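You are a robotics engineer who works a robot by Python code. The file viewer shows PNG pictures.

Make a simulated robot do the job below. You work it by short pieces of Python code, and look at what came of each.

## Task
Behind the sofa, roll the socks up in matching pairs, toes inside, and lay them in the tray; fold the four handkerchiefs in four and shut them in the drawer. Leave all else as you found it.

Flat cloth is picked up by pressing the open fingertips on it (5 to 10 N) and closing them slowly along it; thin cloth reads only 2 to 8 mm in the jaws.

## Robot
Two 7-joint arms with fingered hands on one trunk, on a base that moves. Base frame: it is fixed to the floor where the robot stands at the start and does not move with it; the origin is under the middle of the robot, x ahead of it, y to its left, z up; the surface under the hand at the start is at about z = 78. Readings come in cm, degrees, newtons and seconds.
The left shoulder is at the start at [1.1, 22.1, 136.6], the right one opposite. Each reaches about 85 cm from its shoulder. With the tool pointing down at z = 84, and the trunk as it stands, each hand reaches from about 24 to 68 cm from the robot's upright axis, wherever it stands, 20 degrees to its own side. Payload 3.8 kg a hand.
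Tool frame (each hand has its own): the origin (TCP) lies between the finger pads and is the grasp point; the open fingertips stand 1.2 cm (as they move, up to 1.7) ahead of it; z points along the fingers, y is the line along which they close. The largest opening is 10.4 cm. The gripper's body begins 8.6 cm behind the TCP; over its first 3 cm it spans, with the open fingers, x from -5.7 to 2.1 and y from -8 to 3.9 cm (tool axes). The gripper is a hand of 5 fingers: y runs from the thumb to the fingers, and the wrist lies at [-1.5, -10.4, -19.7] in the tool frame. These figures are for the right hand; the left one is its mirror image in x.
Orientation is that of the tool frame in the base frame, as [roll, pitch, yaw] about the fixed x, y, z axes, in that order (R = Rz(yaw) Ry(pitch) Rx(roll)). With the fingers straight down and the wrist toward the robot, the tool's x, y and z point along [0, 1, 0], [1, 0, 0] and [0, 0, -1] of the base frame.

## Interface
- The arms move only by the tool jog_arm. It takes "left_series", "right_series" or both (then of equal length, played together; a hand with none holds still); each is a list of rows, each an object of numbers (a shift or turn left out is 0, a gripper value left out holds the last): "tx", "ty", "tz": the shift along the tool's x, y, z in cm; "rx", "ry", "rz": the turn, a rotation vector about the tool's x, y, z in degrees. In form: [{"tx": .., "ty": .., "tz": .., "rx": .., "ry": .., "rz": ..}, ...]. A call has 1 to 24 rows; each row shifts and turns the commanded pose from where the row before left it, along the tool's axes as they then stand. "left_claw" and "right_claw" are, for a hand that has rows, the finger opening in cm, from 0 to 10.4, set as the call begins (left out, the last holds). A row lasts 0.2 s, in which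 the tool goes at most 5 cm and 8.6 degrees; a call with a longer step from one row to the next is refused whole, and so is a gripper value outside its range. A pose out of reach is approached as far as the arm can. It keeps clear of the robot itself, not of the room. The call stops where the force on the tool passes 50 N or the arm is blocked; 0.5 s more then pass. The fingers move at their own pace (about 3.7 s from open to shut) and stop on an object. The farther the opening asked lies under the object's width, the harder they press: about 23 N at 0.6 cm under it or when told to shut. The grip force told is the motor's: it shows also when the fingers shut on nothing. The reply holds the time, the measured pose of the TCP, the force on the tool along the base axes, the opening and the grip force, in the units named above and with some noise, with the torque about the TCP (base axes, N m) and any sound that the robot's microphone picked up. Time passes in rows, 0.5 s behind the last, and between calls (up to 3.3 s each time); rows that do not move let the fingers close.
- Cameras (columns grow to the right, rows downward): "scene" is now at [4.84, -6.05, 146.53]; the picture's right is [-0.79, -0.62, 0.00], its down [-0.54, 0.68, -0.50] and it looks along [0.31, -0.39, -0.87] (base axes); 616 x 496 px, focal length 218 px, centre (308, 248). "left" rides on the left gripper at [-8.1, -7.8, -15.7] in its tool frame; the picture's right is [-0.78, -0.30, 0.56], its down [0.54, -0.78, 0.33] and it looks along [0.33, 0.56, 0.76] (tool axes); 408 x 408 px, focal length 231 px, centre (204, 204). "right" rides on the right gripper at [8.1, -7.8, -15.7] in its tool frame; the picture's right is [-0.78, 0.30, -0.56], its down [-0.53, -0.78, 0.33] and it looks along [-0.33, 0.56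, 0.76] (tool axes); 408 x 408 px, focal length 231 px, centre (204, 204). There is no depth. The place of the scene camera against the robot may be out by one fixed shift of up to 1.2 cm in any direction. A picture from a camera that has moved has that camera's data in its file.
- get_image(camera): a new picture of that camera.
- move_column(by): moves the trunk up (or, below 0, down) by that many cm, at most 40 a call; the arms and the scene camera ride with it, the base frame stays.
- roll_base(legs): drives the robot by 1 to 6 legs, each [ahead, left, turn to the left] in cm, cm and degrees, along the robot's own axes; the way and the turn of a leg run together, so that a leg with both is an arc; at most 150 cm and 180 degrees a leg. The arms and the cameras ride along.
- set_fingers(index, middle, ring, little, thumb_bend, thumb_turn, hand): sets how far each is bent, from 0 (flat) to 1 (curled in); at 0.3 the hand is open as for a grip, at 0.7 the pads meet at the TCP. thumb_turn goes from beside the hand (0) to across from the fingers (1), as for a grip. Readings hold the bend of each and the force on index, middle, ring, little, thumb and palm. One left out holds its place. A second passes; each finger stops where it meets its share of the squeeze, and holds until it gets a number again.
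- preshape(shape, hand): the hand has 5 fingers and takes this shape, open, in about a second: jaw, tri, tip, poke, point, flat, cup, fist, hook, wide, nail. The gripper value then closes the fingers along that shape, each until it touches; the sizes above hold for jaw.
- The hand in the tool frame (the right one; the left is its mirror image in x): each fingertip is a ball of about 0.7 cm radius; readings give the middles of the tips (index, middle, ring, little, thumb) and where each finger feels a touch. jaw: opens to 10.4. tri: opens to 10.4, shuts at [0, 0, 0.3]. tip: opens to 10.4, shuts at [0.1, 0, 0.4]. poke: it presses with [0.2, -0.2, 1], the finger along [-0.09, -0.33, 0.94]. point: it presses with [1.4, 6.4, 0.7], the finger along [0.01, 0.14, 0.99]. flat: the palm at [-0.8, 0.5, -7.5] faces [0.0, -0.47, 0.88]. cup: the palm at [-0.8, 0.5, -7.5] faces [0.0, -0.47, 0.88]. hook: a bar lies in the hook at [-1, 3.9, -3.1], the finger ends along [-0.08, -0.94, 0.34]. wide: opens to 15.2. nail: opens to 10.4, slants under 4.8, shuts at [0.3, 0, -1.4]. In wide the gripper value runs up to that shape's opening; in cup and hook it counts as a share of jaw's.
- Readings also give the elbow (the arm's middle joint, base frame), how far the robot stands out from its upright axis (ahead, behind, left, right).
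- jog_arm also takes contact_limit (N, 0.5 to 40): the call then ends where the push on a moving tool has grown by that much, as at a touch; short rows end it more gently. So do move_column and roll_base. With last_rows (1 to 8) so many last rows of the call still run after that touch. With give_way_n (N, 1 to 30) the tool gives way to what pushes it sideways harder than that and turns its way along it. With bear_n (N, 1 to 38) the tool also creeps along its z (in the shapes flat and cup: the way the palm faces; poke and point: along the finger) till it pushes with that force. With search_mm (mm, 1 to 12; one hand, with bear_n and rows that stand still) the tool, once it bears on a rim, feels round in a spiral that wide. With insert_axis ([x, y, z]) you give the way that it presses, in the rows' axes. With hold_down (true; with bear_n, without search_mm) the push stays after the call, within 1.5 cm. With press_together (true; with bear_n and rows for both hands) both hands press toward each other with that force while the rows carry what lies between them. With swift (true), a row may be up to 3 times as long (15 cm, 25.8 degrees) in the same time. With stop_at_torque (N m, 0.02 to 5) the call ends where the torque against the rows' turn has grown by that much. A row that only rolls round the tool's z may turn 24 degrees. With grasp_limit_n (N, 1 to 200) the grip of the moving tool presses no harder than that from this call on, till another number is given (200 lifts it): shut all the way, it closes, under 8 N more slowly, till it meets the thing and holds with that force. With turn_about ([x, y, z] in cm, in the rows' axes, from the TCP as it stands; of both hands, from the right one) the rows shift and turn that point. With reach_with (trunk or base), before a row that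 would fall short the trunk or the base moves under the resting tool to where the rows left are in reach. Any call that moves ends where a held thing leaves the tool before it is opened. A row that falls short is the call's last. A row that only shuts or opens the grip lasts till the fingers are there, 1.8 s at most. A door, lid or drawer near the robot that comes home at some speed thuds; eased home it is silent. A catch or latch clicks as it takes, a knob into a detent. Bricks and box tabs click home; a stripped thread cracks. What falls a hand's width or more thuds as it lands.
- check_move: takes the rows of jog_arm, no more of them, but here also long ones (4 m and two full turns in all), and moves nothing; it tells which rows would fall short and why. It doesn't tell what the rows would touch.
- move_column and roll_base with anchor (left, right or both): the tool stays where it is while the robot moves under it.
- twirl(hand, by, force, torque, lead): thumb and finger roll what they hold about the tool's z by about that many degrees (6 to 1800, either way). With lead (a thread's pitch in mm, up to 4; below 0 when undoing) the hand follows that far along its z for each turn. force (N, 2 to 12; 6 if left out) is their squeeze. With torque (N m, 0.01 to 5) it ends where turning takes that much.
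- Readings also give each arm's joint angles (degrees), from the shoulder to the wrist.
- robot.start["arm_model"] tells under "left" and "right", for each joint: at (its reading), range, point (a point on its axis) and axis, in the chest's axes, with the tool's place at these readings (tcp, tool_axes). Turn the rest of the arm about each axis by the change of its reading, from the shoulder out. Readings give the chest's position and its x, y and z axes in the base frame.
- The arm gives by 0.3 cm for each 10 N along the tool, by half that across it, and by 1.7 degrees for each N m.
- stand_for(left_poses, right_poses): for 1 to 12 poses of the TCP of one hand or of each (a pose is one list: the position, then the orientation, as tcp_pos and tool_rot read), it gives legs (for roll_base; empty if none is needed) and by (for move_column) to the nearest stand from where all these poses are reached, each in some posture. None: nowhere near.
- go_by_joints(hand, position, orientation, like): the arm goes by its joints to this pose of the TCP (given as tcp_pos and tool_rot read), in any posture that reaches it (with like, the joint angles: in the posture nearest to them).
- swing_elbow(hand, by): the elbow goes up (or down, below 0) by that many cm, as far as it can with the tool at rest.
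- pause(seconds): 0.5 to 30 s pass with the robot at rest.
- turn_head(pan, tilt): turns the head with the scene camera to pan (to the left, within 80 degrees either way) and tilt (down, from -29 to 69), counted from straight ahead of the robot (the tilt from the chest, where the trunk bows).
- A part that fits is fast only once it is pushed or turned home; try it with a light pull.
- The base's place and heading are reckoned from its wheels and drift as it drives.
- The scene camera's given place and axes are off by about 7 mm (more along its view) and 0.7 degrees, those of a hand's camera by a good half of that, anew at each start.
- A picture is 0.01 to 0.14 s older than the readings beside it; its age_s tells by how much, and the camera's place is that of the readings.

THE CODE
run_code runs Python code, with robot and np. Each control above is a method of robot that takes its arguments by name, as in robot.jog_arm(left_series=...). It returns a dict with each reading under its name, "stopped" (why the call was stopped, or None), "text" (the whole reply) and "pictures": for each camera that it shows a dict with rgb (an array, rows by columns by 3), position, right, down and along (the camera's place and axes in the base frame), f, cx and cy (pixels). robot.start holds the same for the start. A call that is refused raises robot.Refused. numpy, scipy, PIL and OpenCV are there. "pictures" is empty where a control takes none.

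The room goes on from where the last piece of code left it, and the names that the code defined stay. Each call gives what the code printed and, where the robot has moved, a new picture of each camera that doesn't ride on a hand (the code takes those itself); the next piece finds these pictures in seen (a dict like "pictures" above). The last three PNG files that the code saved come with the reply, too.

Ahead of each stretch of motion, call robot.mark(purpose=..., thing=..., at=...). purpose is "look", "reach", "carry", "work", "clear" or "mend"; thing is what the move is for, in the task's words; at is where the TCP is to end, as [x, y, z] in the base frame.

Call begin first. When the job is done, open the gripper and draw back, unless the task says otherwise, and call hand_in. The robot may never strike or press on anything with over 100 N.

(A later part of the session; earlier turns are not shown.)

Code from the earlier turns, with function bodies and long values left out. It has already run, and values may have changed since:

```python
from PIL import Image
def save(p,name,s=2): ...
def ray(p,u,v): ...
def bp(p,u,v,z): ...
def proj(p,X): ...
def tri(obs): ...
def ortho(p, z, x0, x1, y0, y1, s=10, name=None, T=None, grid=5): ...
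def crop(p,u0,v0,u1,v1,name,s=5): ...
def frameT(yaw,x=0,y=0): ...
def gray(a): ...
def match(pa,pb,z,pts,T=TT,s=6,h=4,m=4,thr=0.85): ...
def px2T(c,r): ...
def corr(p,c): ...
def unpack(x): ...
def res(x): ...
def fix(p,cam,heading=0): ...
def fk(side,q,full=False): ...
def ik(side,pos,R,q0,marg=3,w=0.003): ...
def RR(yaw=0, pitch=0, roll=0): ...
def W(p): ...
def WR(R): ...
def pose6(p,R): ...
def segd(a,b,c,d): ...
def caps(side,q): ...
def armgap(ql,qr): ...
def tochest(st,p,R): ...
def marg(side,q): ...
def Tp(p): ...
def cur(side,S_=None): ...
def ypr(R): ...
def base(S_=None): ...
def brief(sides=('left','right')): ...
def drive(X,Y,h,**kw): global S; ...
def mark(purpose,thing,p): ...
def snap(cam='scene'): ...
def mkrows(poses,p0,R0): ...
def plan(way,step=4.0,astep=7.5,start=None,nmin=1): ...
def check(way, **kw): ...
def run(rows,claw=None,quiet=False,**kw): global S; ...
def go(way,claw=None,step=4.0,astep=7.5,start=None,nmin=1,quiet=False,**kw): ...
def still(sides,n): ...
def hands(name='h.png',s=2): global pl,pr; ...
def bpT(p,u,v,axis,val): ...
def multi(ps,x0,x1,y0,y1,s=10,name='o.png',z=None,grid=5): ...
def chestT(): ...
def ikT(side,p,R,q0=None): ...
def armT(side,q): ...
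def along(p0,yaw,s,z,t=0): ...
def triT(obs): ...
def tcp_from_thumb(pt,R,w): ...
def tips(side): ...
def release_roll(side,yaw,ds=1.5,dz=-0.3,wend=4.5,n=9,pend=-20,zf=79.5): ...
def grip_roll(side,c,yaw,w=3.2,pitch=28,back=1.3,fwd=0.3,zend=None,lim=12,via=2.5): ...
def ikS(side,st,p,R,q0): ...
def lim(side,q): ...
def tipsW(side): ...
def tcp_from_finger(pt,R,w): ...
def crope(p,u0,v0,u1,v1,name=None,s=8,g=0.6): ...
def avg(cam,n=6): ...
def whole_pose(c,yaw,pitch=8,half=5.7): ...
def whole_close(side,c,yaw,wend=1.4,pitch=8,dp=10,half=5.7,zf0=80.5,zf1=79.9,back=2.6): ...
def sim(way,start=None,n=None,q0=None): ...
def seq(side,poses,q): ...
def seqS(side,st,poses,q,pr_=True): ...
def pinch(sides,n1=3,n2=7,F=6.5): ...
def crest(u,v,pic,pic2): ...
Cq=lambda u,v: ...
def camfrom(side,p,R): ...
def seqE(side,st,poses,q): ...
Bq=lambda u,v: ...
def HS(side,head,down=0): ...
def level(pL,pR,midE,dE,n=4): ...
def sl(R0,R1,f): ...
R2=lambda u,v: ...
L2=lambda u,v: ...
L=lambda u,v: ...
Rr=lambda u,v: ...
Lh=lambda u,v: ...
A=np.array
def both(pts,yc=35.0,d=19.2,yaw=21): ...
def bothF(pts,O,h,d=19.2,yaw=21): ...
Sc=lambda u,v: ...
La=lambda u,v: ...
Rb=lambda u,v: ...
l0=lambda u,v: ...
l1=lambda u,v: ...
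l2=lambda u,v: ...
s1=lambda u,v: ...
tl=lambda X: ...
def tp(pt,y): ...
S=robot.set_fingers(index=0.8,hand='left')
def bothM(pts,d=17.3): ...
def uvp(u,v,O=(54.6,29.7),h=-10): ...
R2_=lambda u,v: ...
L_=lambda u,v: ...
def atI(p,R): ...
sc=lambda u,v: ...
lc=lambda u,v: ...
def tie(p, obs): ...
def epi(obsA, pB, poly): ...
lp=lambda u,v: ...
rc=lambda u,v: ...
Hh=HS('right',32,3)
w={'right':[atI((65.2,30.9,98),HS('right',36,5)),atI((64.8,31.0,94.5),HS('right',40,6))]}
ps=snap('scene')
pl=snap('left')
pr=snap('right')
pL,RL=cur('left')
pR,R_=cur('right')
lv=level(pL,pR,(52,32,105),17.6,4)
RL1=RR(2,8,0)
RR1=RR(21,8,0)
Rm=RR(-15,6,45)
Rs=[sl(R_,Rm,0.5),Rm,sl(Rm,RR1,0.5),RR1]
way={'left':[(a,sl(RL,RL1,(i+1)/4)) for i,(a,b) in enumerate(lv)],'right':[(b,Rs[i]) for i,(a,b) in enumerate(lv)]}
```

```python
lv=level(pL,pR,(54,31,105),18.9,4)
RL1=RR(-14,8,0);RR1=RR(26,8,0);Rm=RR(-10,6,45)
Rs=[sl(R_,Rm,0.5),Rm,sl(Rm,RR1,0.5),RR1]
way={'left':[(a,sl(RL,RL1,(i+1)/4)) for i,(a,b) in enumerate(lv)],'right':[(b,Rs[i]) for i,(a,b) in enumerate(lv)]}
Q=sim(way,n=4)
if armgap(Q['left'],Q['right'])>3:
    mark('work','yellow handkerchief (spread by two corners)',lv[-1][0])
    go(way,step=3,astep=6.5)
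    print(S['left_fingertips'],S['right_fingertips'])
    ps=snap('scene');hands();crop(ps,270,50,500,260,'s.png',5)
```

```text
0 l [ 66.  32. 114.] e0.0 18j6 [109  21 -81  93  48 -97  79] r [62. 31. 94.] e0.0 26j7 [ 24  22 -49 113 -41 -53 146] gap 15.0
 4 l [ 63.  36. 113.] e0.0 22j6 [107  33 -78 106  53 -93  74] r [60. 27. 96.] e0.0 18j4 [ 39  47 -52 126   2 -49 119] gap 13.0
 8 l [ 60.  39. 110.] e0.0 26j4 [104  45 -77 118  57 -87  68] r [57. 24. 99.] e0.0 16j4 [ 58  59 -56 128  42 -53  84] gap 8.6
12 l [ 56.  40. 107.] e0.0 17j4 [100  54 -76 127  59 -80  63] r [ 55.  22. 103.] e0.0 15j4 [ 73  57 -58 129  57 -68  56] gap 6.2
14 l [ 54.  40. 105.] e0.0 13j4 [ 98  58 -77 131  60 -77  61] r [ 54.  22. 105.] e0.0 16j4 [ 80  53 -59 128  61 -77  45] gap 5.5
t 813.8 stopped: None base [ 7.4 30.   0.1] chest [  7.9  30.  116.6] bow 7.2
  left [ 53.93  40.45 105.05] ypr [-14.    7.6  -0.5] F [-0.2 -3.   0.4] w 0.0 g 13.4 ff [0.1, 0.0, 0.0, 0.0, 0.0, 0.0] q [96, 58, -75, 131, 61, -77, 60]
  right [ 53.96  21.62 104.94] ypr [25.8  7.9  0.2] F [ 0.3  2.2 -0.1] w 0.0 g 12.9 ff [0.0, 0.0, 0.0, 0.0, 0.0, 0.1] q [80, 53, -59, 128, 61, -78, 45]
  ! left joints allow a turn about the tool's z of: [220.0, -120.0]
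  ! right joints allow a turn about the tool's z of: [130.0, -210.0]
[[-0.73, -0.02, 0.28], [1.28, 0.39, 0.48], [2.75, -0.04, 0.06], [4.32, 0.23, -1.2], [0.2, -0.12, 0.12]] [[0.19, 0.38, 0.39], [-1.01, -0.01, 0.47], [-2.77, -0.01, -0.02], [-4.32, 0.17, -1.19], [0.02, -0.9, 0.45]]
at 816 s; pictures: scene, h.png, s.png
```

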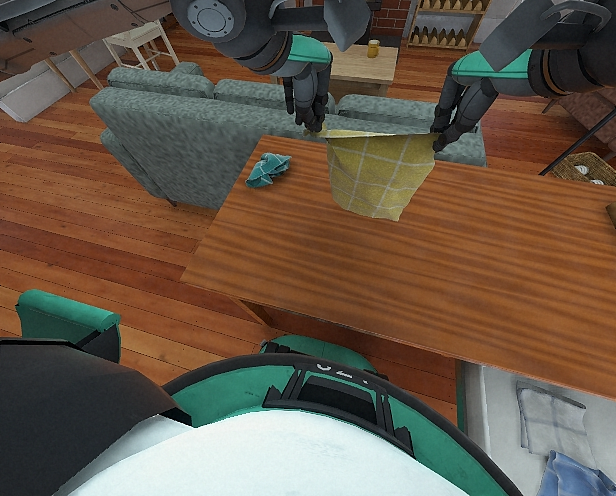

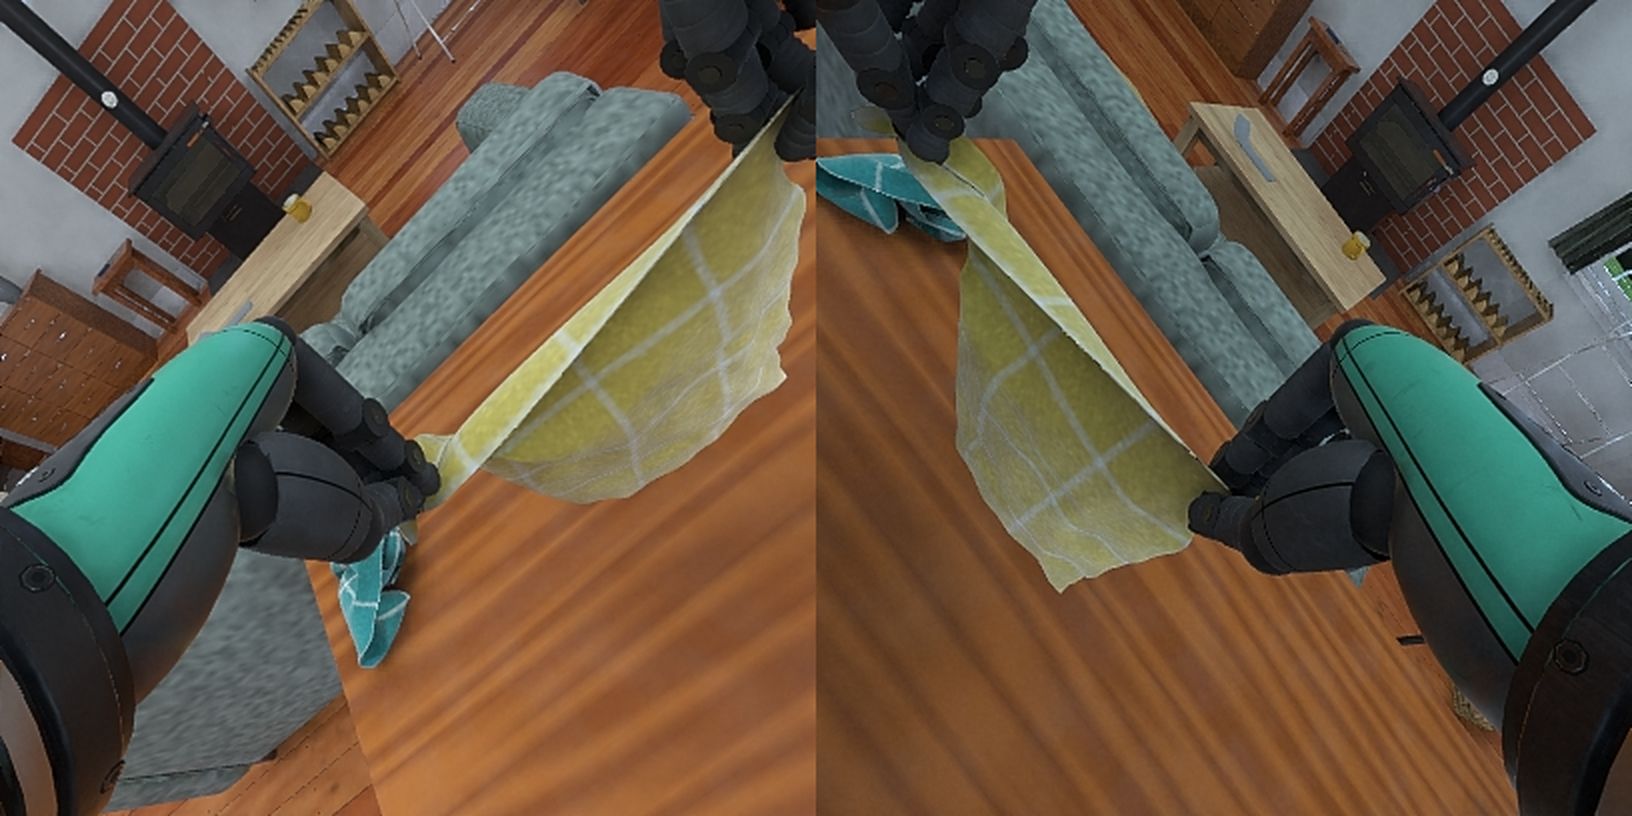

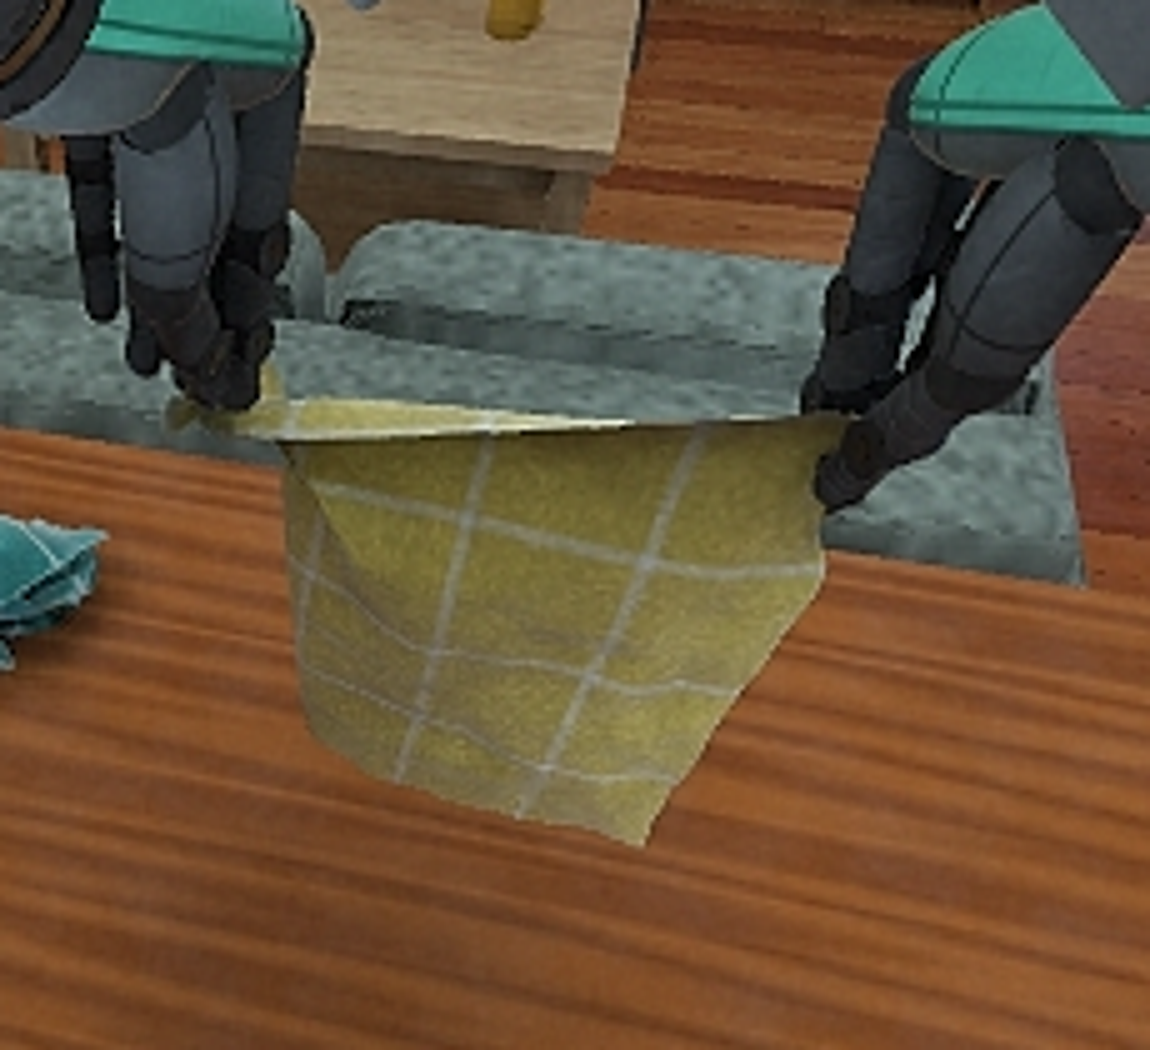

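```python
way={'left':[(A([55,40.0,105.2]),RR(5,6,-10)),(A([56,40.0,105.2]),RR(28,4,-20))],'right':[(A([55,21.9,105]),RR(27,8,8)),(A([56,21.9,105]),RR(28,8,16))]}
Q=sim(way,n=2)
if armgap(Q['left'],Q['right'])>3:
    go(way,step=3,astep=5)
    print(S['left_fingertips'],S['right_fingertips'])
    ps=snap('scene');hands();crop(ps,270,50,500,260,'s.png',5)
```

```text
0 l [ 54.  40. 105.] e0.0 14j4 [ 96  56 -75 130  59 -80  68] r [ 54.  22. 105.] e0.0 17j4 [ 79  54 -58 127  63 -75  44] gap 5.7
 2 l [ 55.  40. 105.] e0.0 15j4 [ 95  54 -75 129  57 -85  83] r [ 55.  22. 105.] e0.0 20j4 [ 77  55 -56 124  68 -70  41] gap 6.9
 4 l [ 56.  40. 105.] e0.0 15j4 [ 94  52 -75 129  53 -91  99] r [ 56.  22. 105.] e0.0 23j4 [ 75  56 -55 121  73 -66  37] gap 8.3
 5 l [ 56.  40. 105.] e0.0 15j4 [ 94  50 -75 129  52 -94 107] r [ 56.  22. 105.] e0.0 24j4 [ 74  56 -54 120  76 -64  36] gap 9.1
t 818.9 stopped: None base [ 7.4 30.   0.1] chest [  7.9  29.9 116.7] bow 7.2
  left [ 56.12  40.05 105.15] ypr [ 27.7   4.4 -20. ] F [-0.5 -0.8 -0.1] w 0.0 g 13.3 ff [0.0, 0.0, 0.0, 0.1, 0.0, 0.0] q [95, 51, -76, 129, 51, -93, 107]
  right [ 56.03  21.87 105.13] ypr [28.2  8.1 16. ] F [ 0.  -0.1  0.3] w 0.0 g 12.8 ff [0.1, 0.0, 0.0, 0.0, 0.0, 0.0] q [74, 56, -54, 119, 76, -64, 35]
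  ! left joints allow a turn about the tool's z of: [260.0, -70.0]
  ! right joints allow a turn about the tool's z of: [170.0, -190.0]
[[-0.73, -0.02, 0.28], [1.28, 0.39, 0.48], [2.75, -0.04, 0.06], [4.32, 0.23, -1.2], [0.2, -0.12, 0.12]] [[0.19, 0.38, 0.39], [-1.01, -0.01, 0.47], [-2.77, -0.01, -0.02], [-4.32, 0.17, -1.19], [0.02, -0.9, 0.45]]
at 820 s; pictures: scene, h.png, s.png
```

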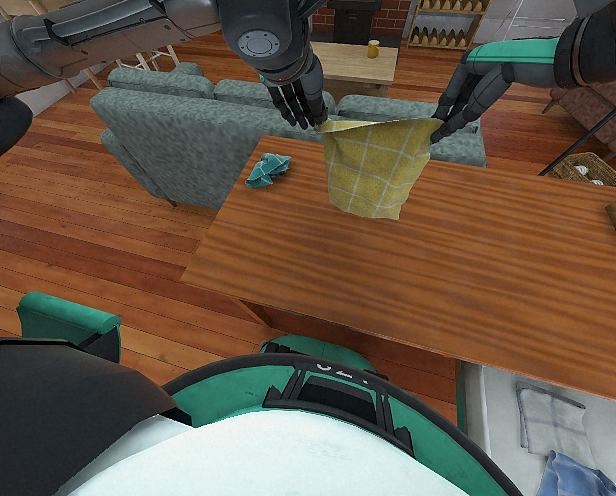

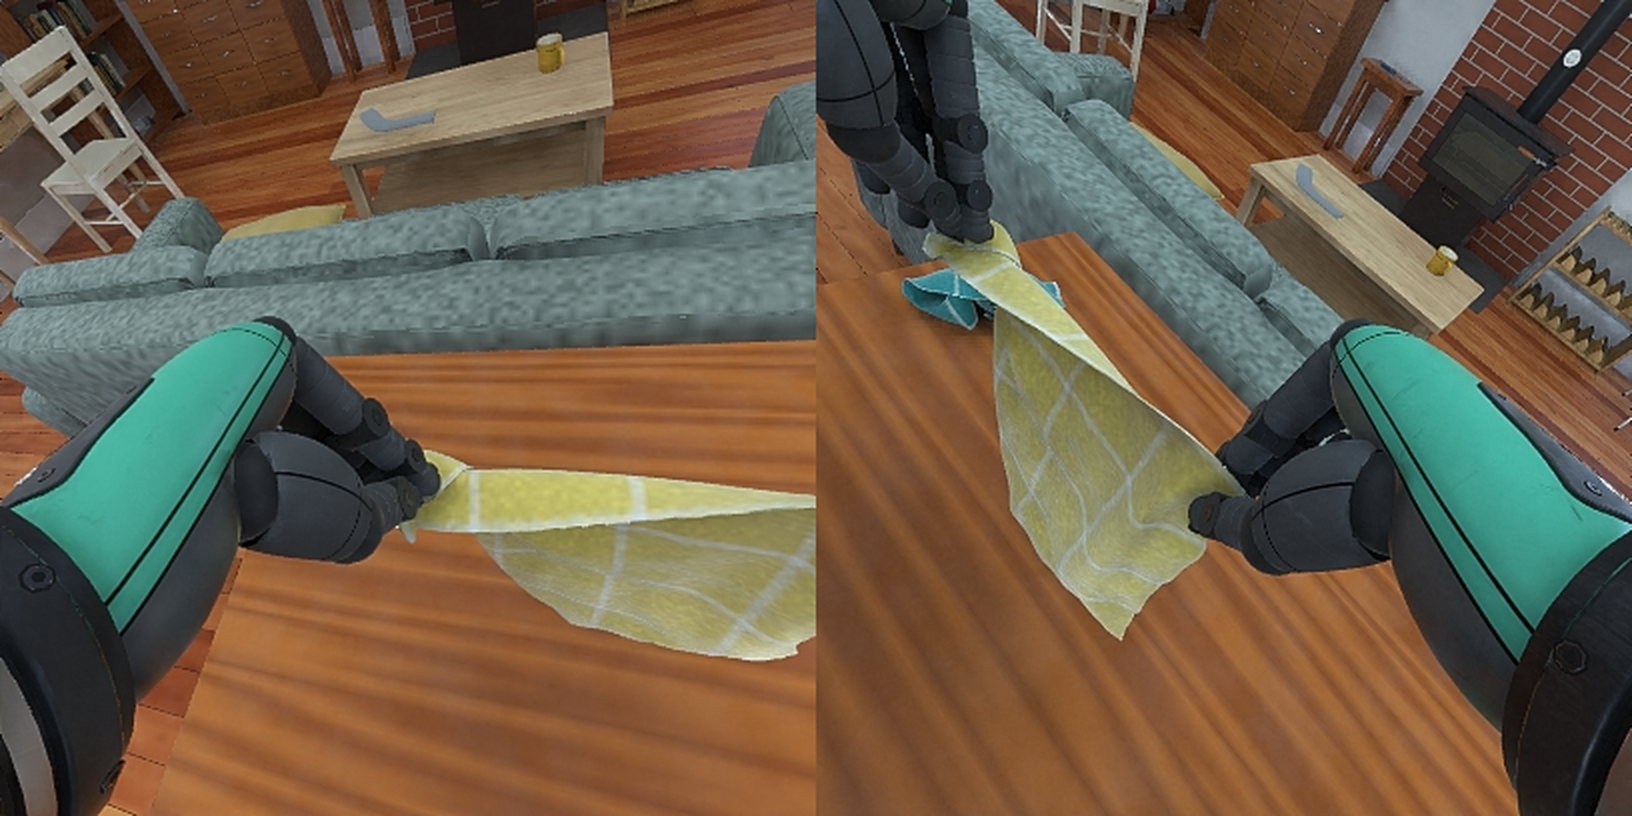

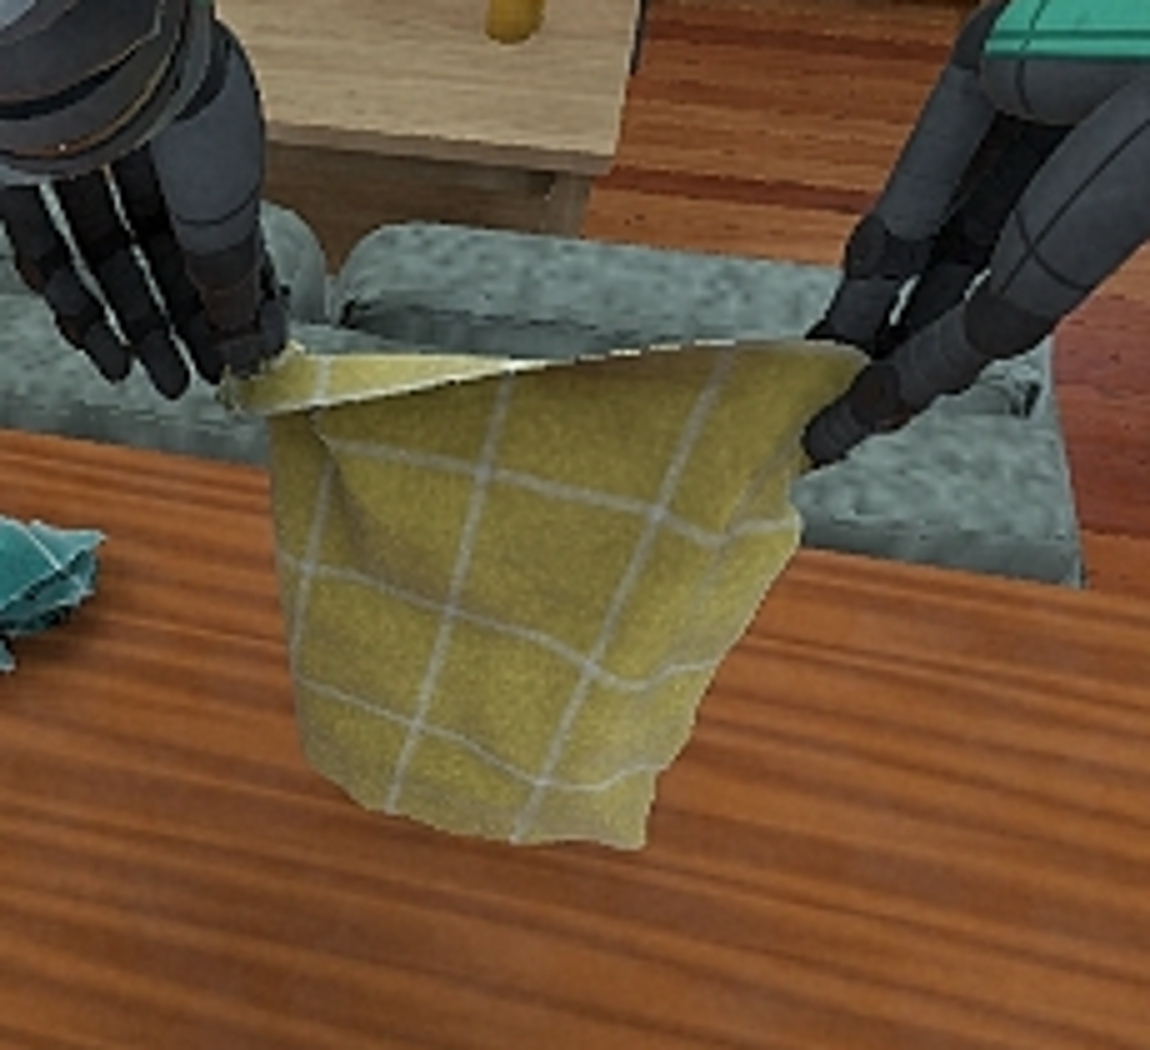

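```python
way={'left':[(A([58,40.2,104]),RR(15,-20,-10)),(A([59,40.2,103.5]),RR(10,-45,0))],'right':[(A([58,21.9,104]),RR(28,4,10)),(A([59,21.9,103.5]),RR(28,0,6))]}
Q=sim(way,n=2);print(armT('left',Q['left']).round(0)[3:])
crop(pr,30,100,190,290,'r.png',6)
```

```text
0 l [ 57.  40. 105.] e0.0 21j4 [ 95  50 -75 123  59 -91 100] r [ 57.  22. 105.] e0.0 26j4 [ 75  54 -55 118  75 -66  35] gap 9.6
 2 l [ 58.  40. 104.] e0.0 24j6 [ 95  46 -73 110  72 -91  85] r [ 58.  22. 104.] e0.0 29j4 [ 77  52 -57 115  73 -69  35] gap 10.6
 4 l [ 58.  40. 104.] e0.0 18j6 [ 96  39 -72  95  82 -97  72] r [ 58.  22. 104.] e0.0 31j4 [ 79  49 -58 113  71 -72  34] gap 11.8
 6 l [ 59.  40. 104.] e0.0 10j6 [  97   30  -73   78   88 -105   60] r [ 59.  22. 104.] e0.0 33j4 [ 80  47 -59 111  71 -75  33] gap 12.4
 7 l [ 59.  40. 104.] e0.0 6j6 [  97   25  -74   68   91 -109   54] r [ 59.  22. 104.] e0.0 34j4 [ 81  46 -60 110  70 -76  33] gap 12.1
[[ 40.  62. 117.]
 [ 49.  57. 119.]
 [ 65.  43. 125.]
 [ 64.  43. 119.]]
at 820 s; pictures: r.png
```

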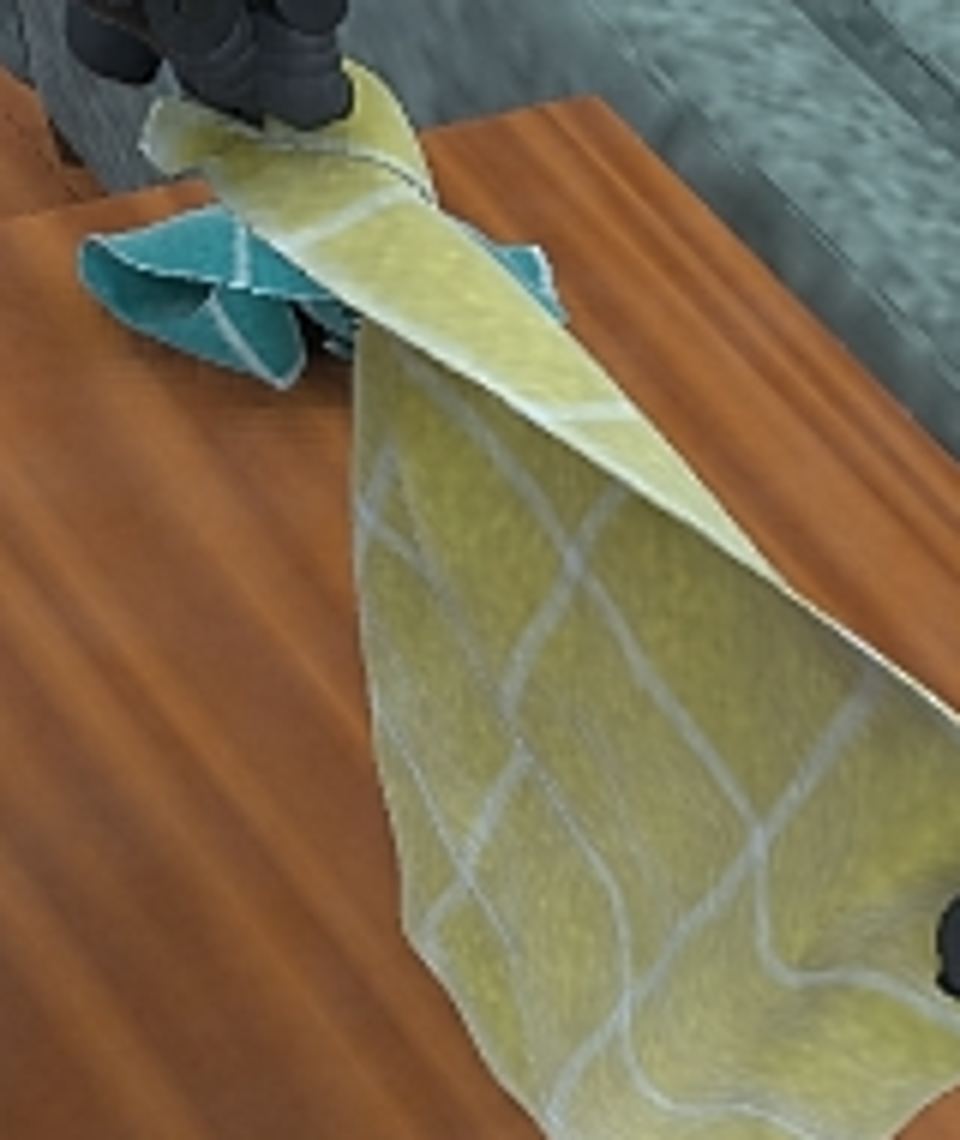

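```python
way={'left':[(A([57,40.1,104]),RR(22,-20,-8)),(A([57,40.0,103.3]),RR(20,-42,6))],'right':[(A([57,21.9,104]),RR(28,4,12)),(A([57,21.9,103.3]),RR(28,0,10))]}
Q=sim(way,n=4)
go(way,step=3,astep=5)
print(S['left_fingertips'],S['right_fingertips'])
ps=snap('scene');hands();crop(ps,270,50,500,260,'s.png',5)
```

```text
0 l [ 56.  40. 105.] e0.0 21j4 [ 95  49 -75 123  59 -93 101] r [ 56.  22. 105.] e0.0 26j4 [ 75  55 -54 118  75 -66  35] gap 9.5
 4 l [ 57.  40. 104.] e0.0 15j6 [  96   39  -73   99   80 -100   81] r [ 57.  22. 104.] e0.0 29j4 [ 77  51 -57 115  73 -71  35] gap 12.0
 7 l [ 57.  40. 103.] e0.0 4j6 [  97   28  -75   77   89 -111   65] r [ 57.  22. 103.] e0.0 30j4 [ 79  49 -58 114  73 -74  35] gap 11.6
t 823.1 stopped: None base [ 7.4 30.   0.1] chest [  8.   29.9 116.5] bow 7.3
  left [ 56.99  40.02 103.36] ypr [ 20.2 -42.    6.1] F [-0.2 -1.2  0.7] w 0.0 g 12.4 ff [0.0, 0.0, 0.0, 0.2, 0.0, 0.1] q [102, 29, -82, 77, 95, -107, 66]
  right [ 57.07  21.91 103.2 ] ypr [28.  -0.1 10. ] F [ 0.3 -0.1  0.2] w 0.0 g 13.2 ff [0.0, 0.1, 0.1, 0.0, 0.0, 0.0] q [79, 49, -58, 114, 73, -75, 35]
  ! left joints allow a turn about the tool's z of: [120.0, -60.0]
  ! right joints allow a turn about the tool's z of: [170.0, -170.0]
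[[-0.73, -0.02, 0.28], [1.28, 0.39, 0.48], [2.75, -0.04, 0.06], [4.32, 0.23, -1.2], [0.2, -0.12, 0.12]] [[0.19, 0.38, 0.39], [-1.01, -0.01, 0.47], [-2.77, -0.01, -0.02], [-4.32, 0.17, -1.19], [0.02, -0.9, 0.45]]
at 824 s; pictures: scene, h.png, s.png
```

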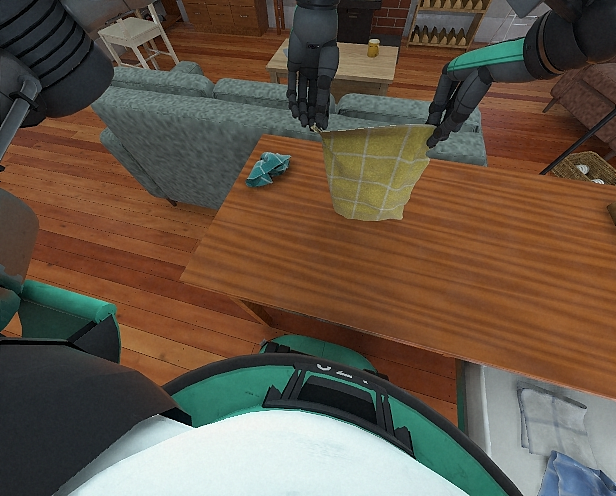

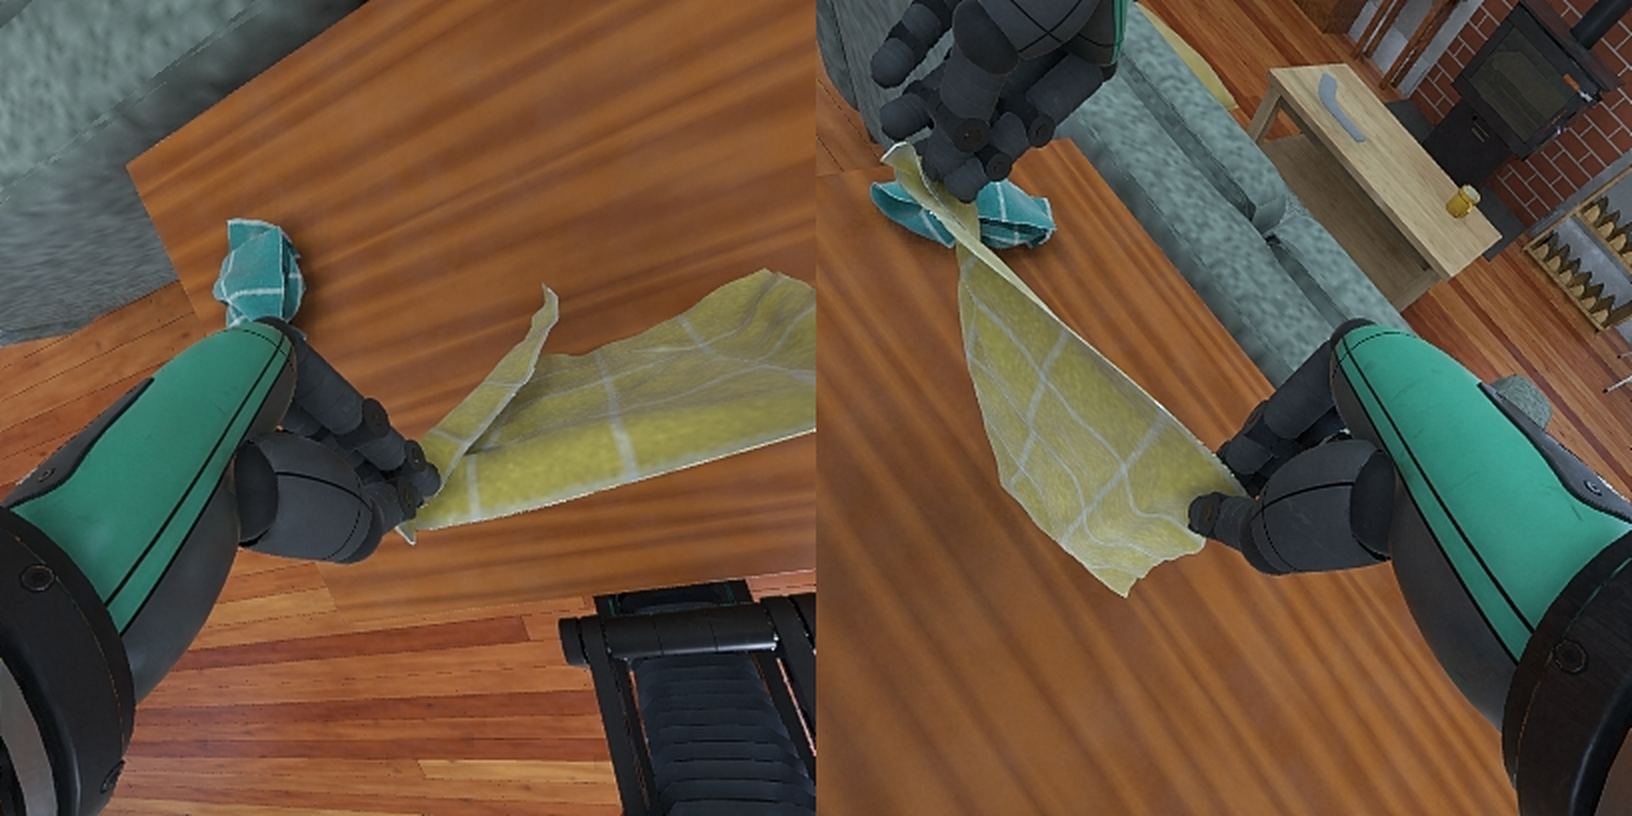

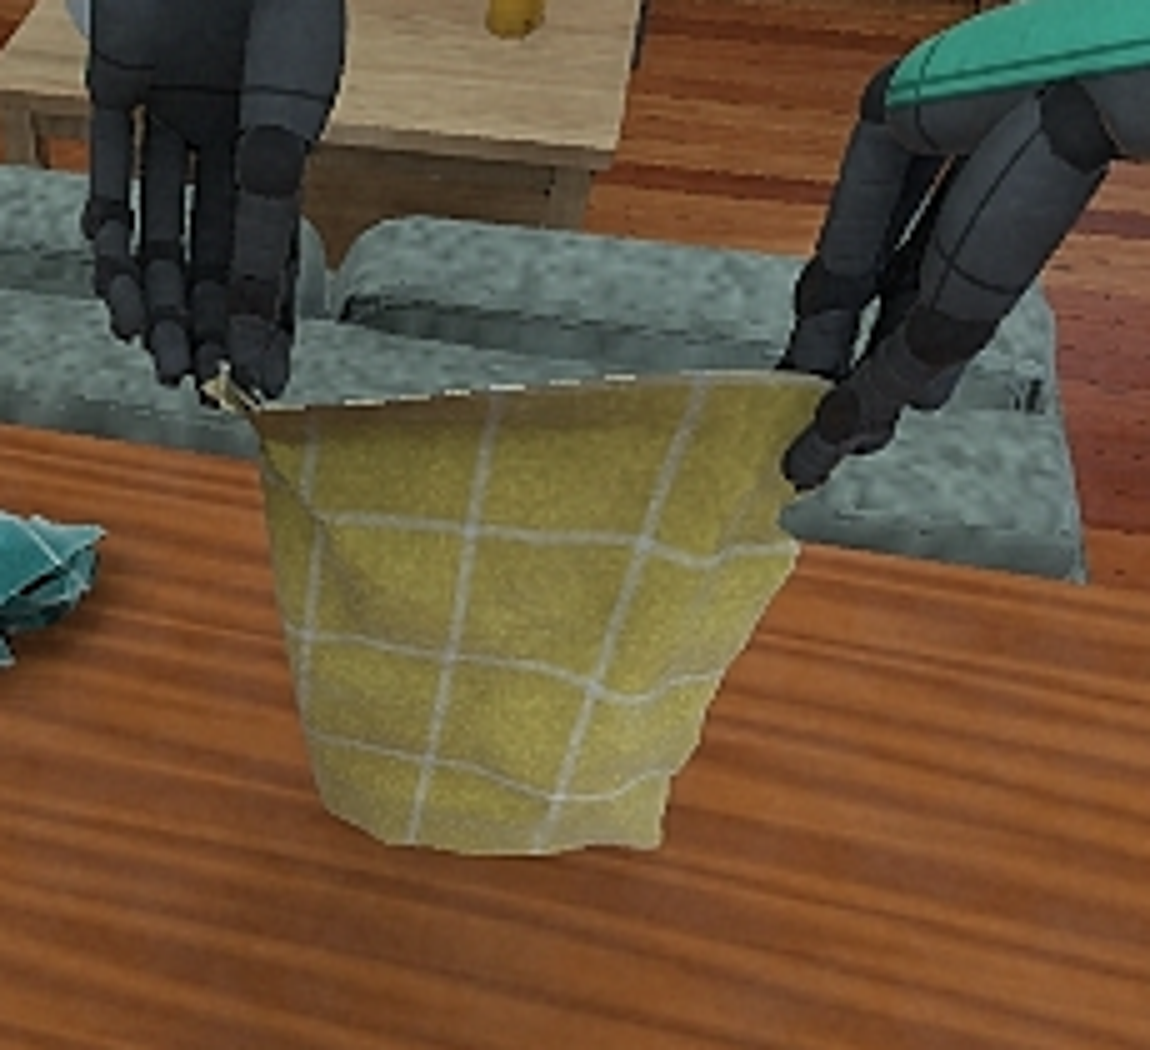

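```python
def bothN(pts,d=18.1):
    out={'left':[],'right':[]}
    for x,y,zl,zr,hh,RLa,RRa in pts:
        dd=np.sqrt(d*d-(zl-zr)**2);b=np.radians(hh);v=A([-np.sin(b),np.cos(b)]);m=A([x,y])
        out['left'].append((A([*(m+v*dd/2),zl]),RR(RLa[0]+hh,RLa[1],RLa[2])));out['right'].append((A([*(m-v*dd/2),zr]),RR(RRa[0]+hh,RRa[1],RRa[2])))
    return out
w=bothN([(54,38,102.3,102.3,0,(20,-38,4),(28,2,10)),(53.5,36,98.5,100.3,0,(20,-36,4),(28,3,10)),(55,30,96,98.5,0,(20,-34,2),(28,4,10)),(58.5,25,95.5,97.3,0,(20,-30,0),(28,6,10))])
Q=sim(w,n=2)
mark('work','yellow handkerchief (first fold)',w['left'][-1][0])
go(w,step=1.5,astep=4)
print(S['left_fingertips'],S['right_fingertips'])
ps=snap('scene');hands();crop(ps,290,70,520,280,'s.png',5)
```

```text
0 l [ 55.  45. 103.] e0.0 9j6 [ 102   39  -82   86   95 -106   65] r [ 55.  26. 103.] e0.0 28j4 [ 80  43 -60 116  68 -76  43] gap 11.8
 2 l [ 54.  47. 101.] e0.0 12j6 [ 100   46  -82   96   92 -103   68] r [ 54.  29. 102.] e0.0 24j4 [ 78  42 -62 120  63 -75  48] gap 11.4
 4 l [54. 42. 97.] e0.0 18j6 [ 97  41 -84  97  88 -97  74] r [54. 24. 99.] e0.0 21j4 [ 73  52 -61 123  64 -68  43] gap 10.4
 6 l [56. 36. 96.] e0.0 21j6 [ 96  31 -86  91  84 -94  79] r [56. 18. 98.] e0.0 24j4 [ 70  60 -59 120  69 -61  32] gap 10.7
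 7 l [58. 34. 96.] e0.0 23j6 [ 97  26 -86  85  82 -92  79] r [58. 16. 97.] e0.0 28j4 [ 69  62 -59 116  72 -57  26] gap 11.0
t 828.0 stopped: None base [ 7.4 30.   0.1] chest [  7.9  29.9 116.6] bow 7.2
  left [58.44 33.93 95.51] ypr [ 20.4 -29.9   0.1] F [-0.2 -1.6  0.3] w 0.0 g 12.8 ff [0.0, 0.1, 0.2, 0.0, 0.0, 0.0] q [99, 26, -89, 86, 84, -90, 79]
  right [58.44 15.94 97.33] ypr [28.   5.9  9.8] F [ 0.3  0.6 -0.3] w 0.0 g 13.2 ff [0.0, 0.0, 0.1, 0.0, 0.0, 0.1] q [68, 62, -58, 116, 72, -58, 26]
  ! left joints allow a turn about the tool's z of: [140.0, -70.0]
  ! right joints allow a turn about the tool's z of: [150.0, -180.0]
[[-0.73, -0.02, 0.28], [1.31, 0.46, 0.66], [2.75, -0.04, 0.06], [4.32, 0.23, -1.2], [0.2, -0.12, 0.12]] [[0.19, 0.38, 0.39], [-1.01, -0.01, 0.47], [-2.77, -0.01, -0.02], [-4.32, 0.17, -1.19], [0.02, -0.9, 0.45]]
at 828 s; pictures: scene, h.png, s.png
```

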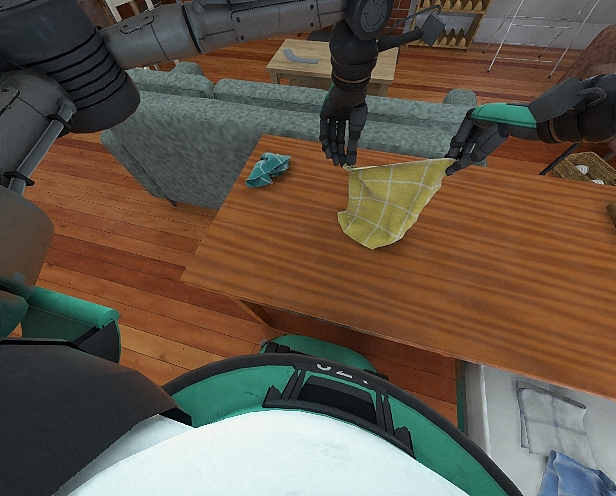

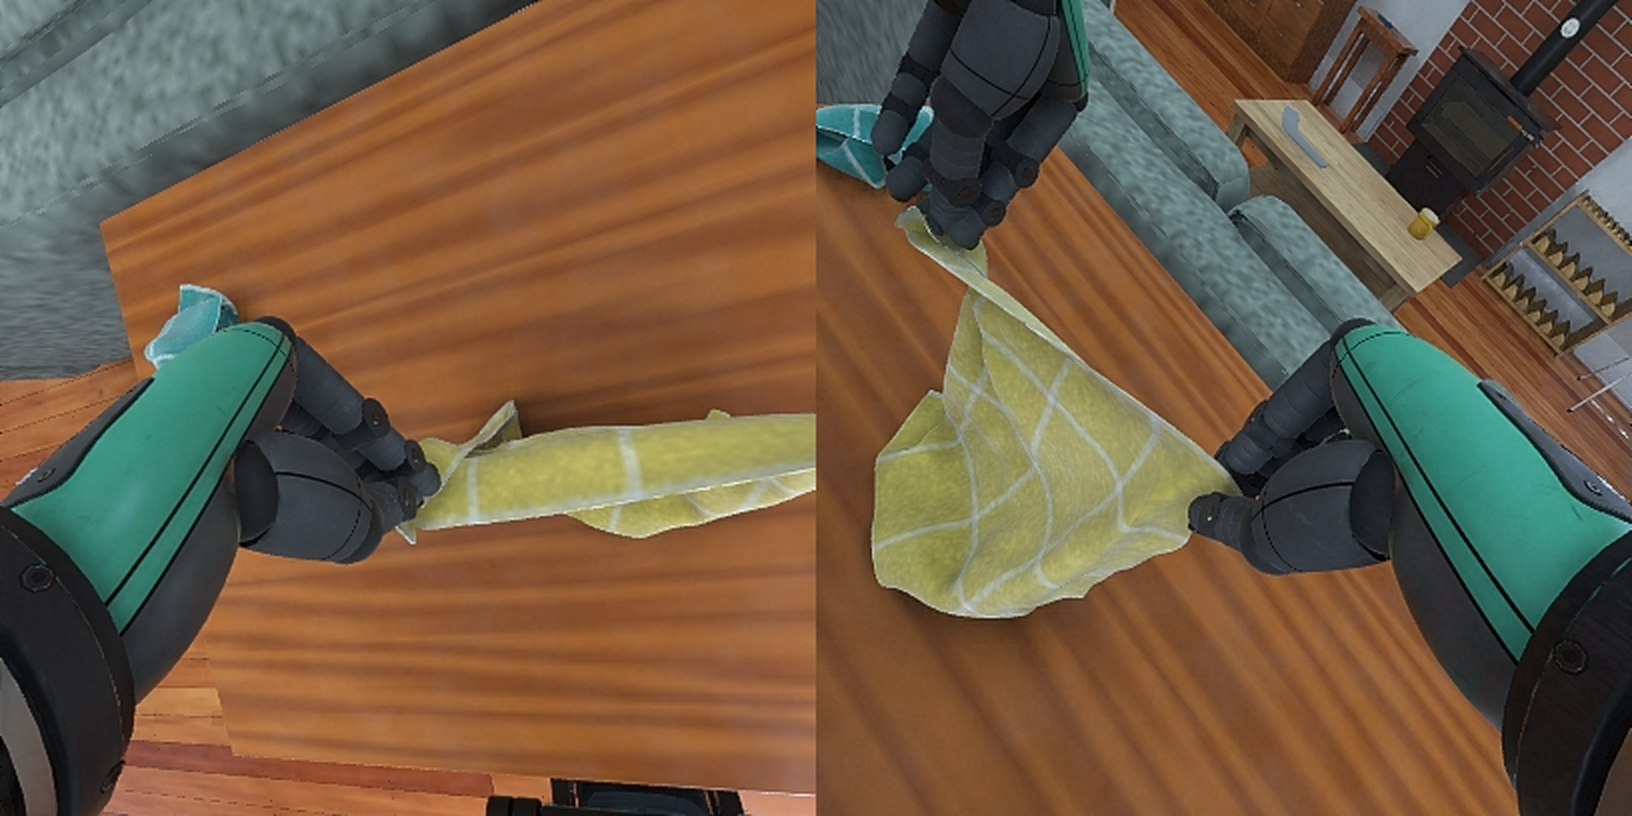

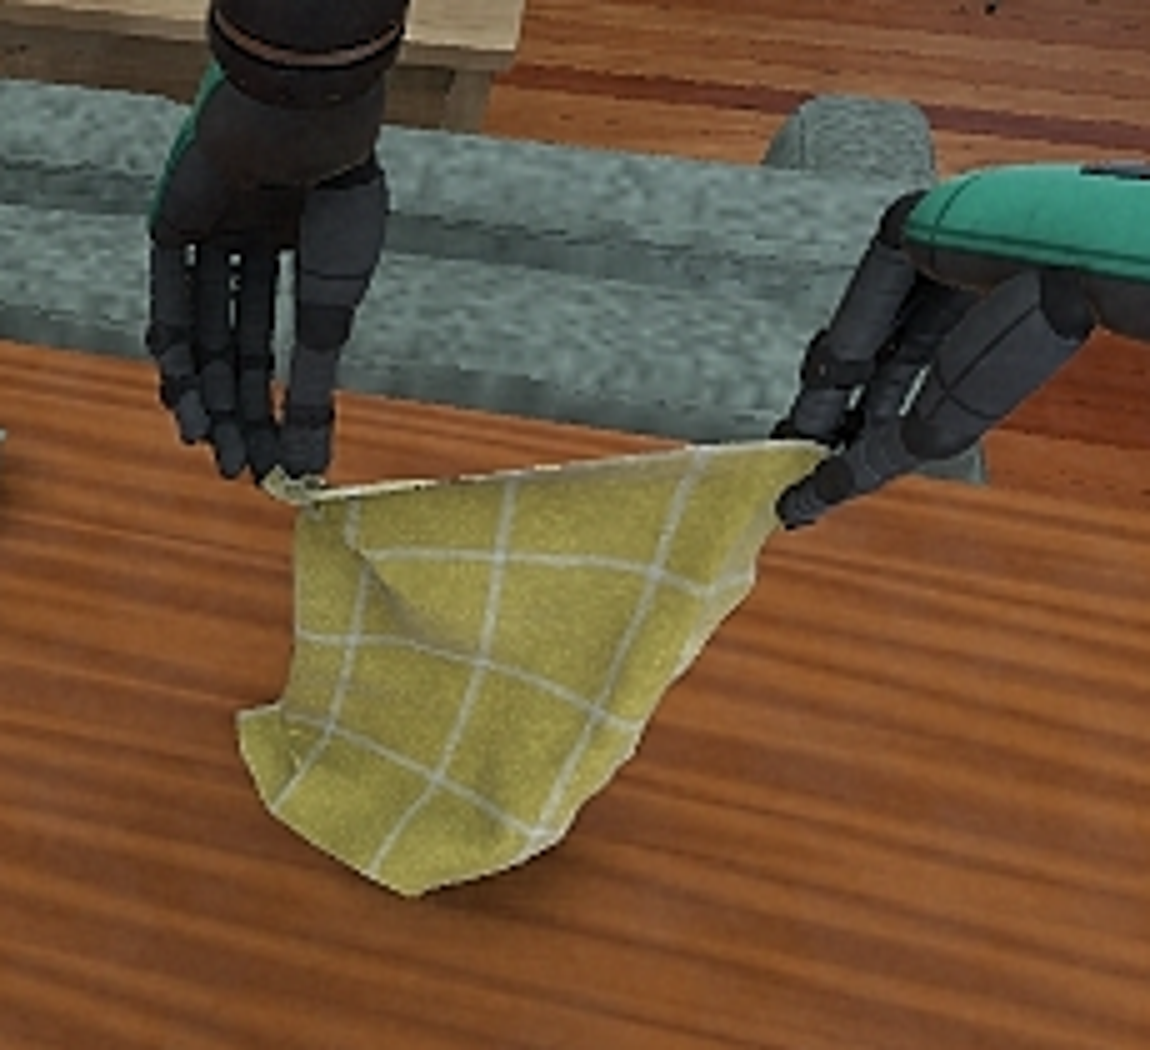

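```python
import inspect, linecache
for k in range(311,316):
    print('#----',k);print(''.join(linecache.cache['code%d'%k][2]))
brief()
ps=snap('scene');hands()
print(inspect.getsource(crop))
Image.fromarray(ps['rgb'].astype('uint8')).resize((1232,992),Image.LANCZOS).save('s.png')
```

```text
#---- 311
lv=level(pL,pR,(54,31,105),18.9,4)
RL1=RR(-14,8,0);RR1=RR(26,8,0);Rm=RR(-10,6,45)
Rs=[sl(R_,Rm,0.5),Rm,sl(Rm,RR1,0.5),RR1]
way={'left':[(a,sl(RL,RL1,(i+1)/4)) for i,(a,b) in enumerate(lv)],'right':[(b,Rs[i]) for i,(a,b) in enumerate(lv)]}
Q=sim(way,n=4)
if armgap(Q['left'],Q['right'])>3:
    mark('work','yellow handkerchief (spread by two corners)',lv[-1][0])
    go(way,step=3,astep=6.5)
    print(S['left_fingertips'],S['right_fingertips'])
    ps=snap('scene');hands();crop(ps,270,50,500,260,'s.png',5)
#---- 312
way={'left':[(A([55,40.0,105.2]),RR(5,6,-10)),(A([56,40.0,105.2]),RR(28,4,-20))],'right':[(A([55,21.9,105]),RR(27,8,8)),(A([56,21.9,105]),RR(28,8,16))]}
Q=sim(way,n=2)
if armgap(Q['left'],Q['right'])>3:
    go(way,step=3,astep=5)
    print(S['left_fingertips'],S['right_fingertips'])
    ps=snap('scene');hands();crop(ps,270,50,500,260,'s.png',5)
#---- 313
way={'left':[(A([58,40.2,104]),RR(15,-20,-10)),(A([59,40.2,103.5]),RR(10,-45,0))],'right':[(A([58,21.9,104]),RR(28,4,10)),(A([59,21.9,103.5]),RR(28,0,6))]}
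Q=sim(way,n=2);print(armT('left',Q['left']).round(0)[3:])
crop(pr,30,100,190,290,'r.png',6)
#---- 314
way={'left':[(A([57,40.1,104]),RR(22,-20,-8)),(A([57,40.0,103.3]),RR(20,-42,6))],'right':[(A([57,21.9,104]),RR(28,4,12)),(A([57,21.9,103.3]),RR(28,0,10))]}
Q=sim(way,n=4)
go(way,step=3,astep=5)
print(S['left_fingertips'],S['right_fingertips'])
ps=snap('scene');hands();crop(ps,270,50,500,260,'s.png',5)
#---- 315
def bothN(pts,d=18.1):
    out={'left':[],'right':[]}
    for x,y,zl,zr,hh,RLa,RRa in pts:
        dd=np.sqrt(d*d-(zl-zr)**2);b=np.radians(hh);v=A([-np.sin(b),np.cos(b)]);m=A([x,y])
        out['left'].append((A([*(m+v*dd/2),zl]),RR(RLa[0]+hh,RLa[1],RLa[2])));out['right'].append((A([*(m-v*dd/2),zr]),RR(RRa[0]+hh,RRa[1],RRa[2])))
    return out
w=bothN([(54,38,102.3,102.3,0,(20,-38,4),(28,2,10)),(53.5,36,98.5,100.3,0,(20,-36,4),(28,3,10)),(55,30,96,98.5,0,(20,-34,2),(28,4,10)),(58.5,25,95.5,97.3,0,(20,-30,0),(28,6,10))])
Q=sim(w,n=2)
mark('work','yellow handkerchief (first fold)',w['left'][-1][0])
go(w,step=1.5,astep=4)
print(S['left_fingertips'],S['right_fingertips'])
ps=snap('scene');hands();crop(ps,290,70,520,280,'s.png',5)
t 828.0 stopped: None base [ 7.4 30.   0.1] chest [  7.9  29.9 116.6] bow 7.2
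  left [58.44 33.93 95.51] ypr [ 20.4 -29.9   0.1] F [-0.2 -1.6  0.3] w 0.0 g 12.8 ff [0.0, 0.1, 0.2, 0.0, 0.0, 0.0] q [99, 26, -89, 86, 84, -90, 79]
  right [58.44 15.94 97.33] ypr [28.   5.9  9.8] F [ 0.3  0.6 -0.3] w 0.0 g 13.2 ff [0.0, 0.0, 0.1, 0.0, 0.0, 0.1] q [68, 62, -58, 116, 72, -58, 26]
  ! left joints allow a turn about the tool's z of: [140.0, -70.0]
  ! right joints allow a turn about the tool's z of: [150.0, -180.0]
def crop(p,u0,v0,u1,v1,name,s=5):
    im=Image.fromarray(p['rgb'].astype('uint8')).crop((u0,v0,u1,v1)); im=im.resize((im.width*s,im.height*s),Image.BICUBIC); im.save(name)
at 828 s; pictures: h.png, s.png
```

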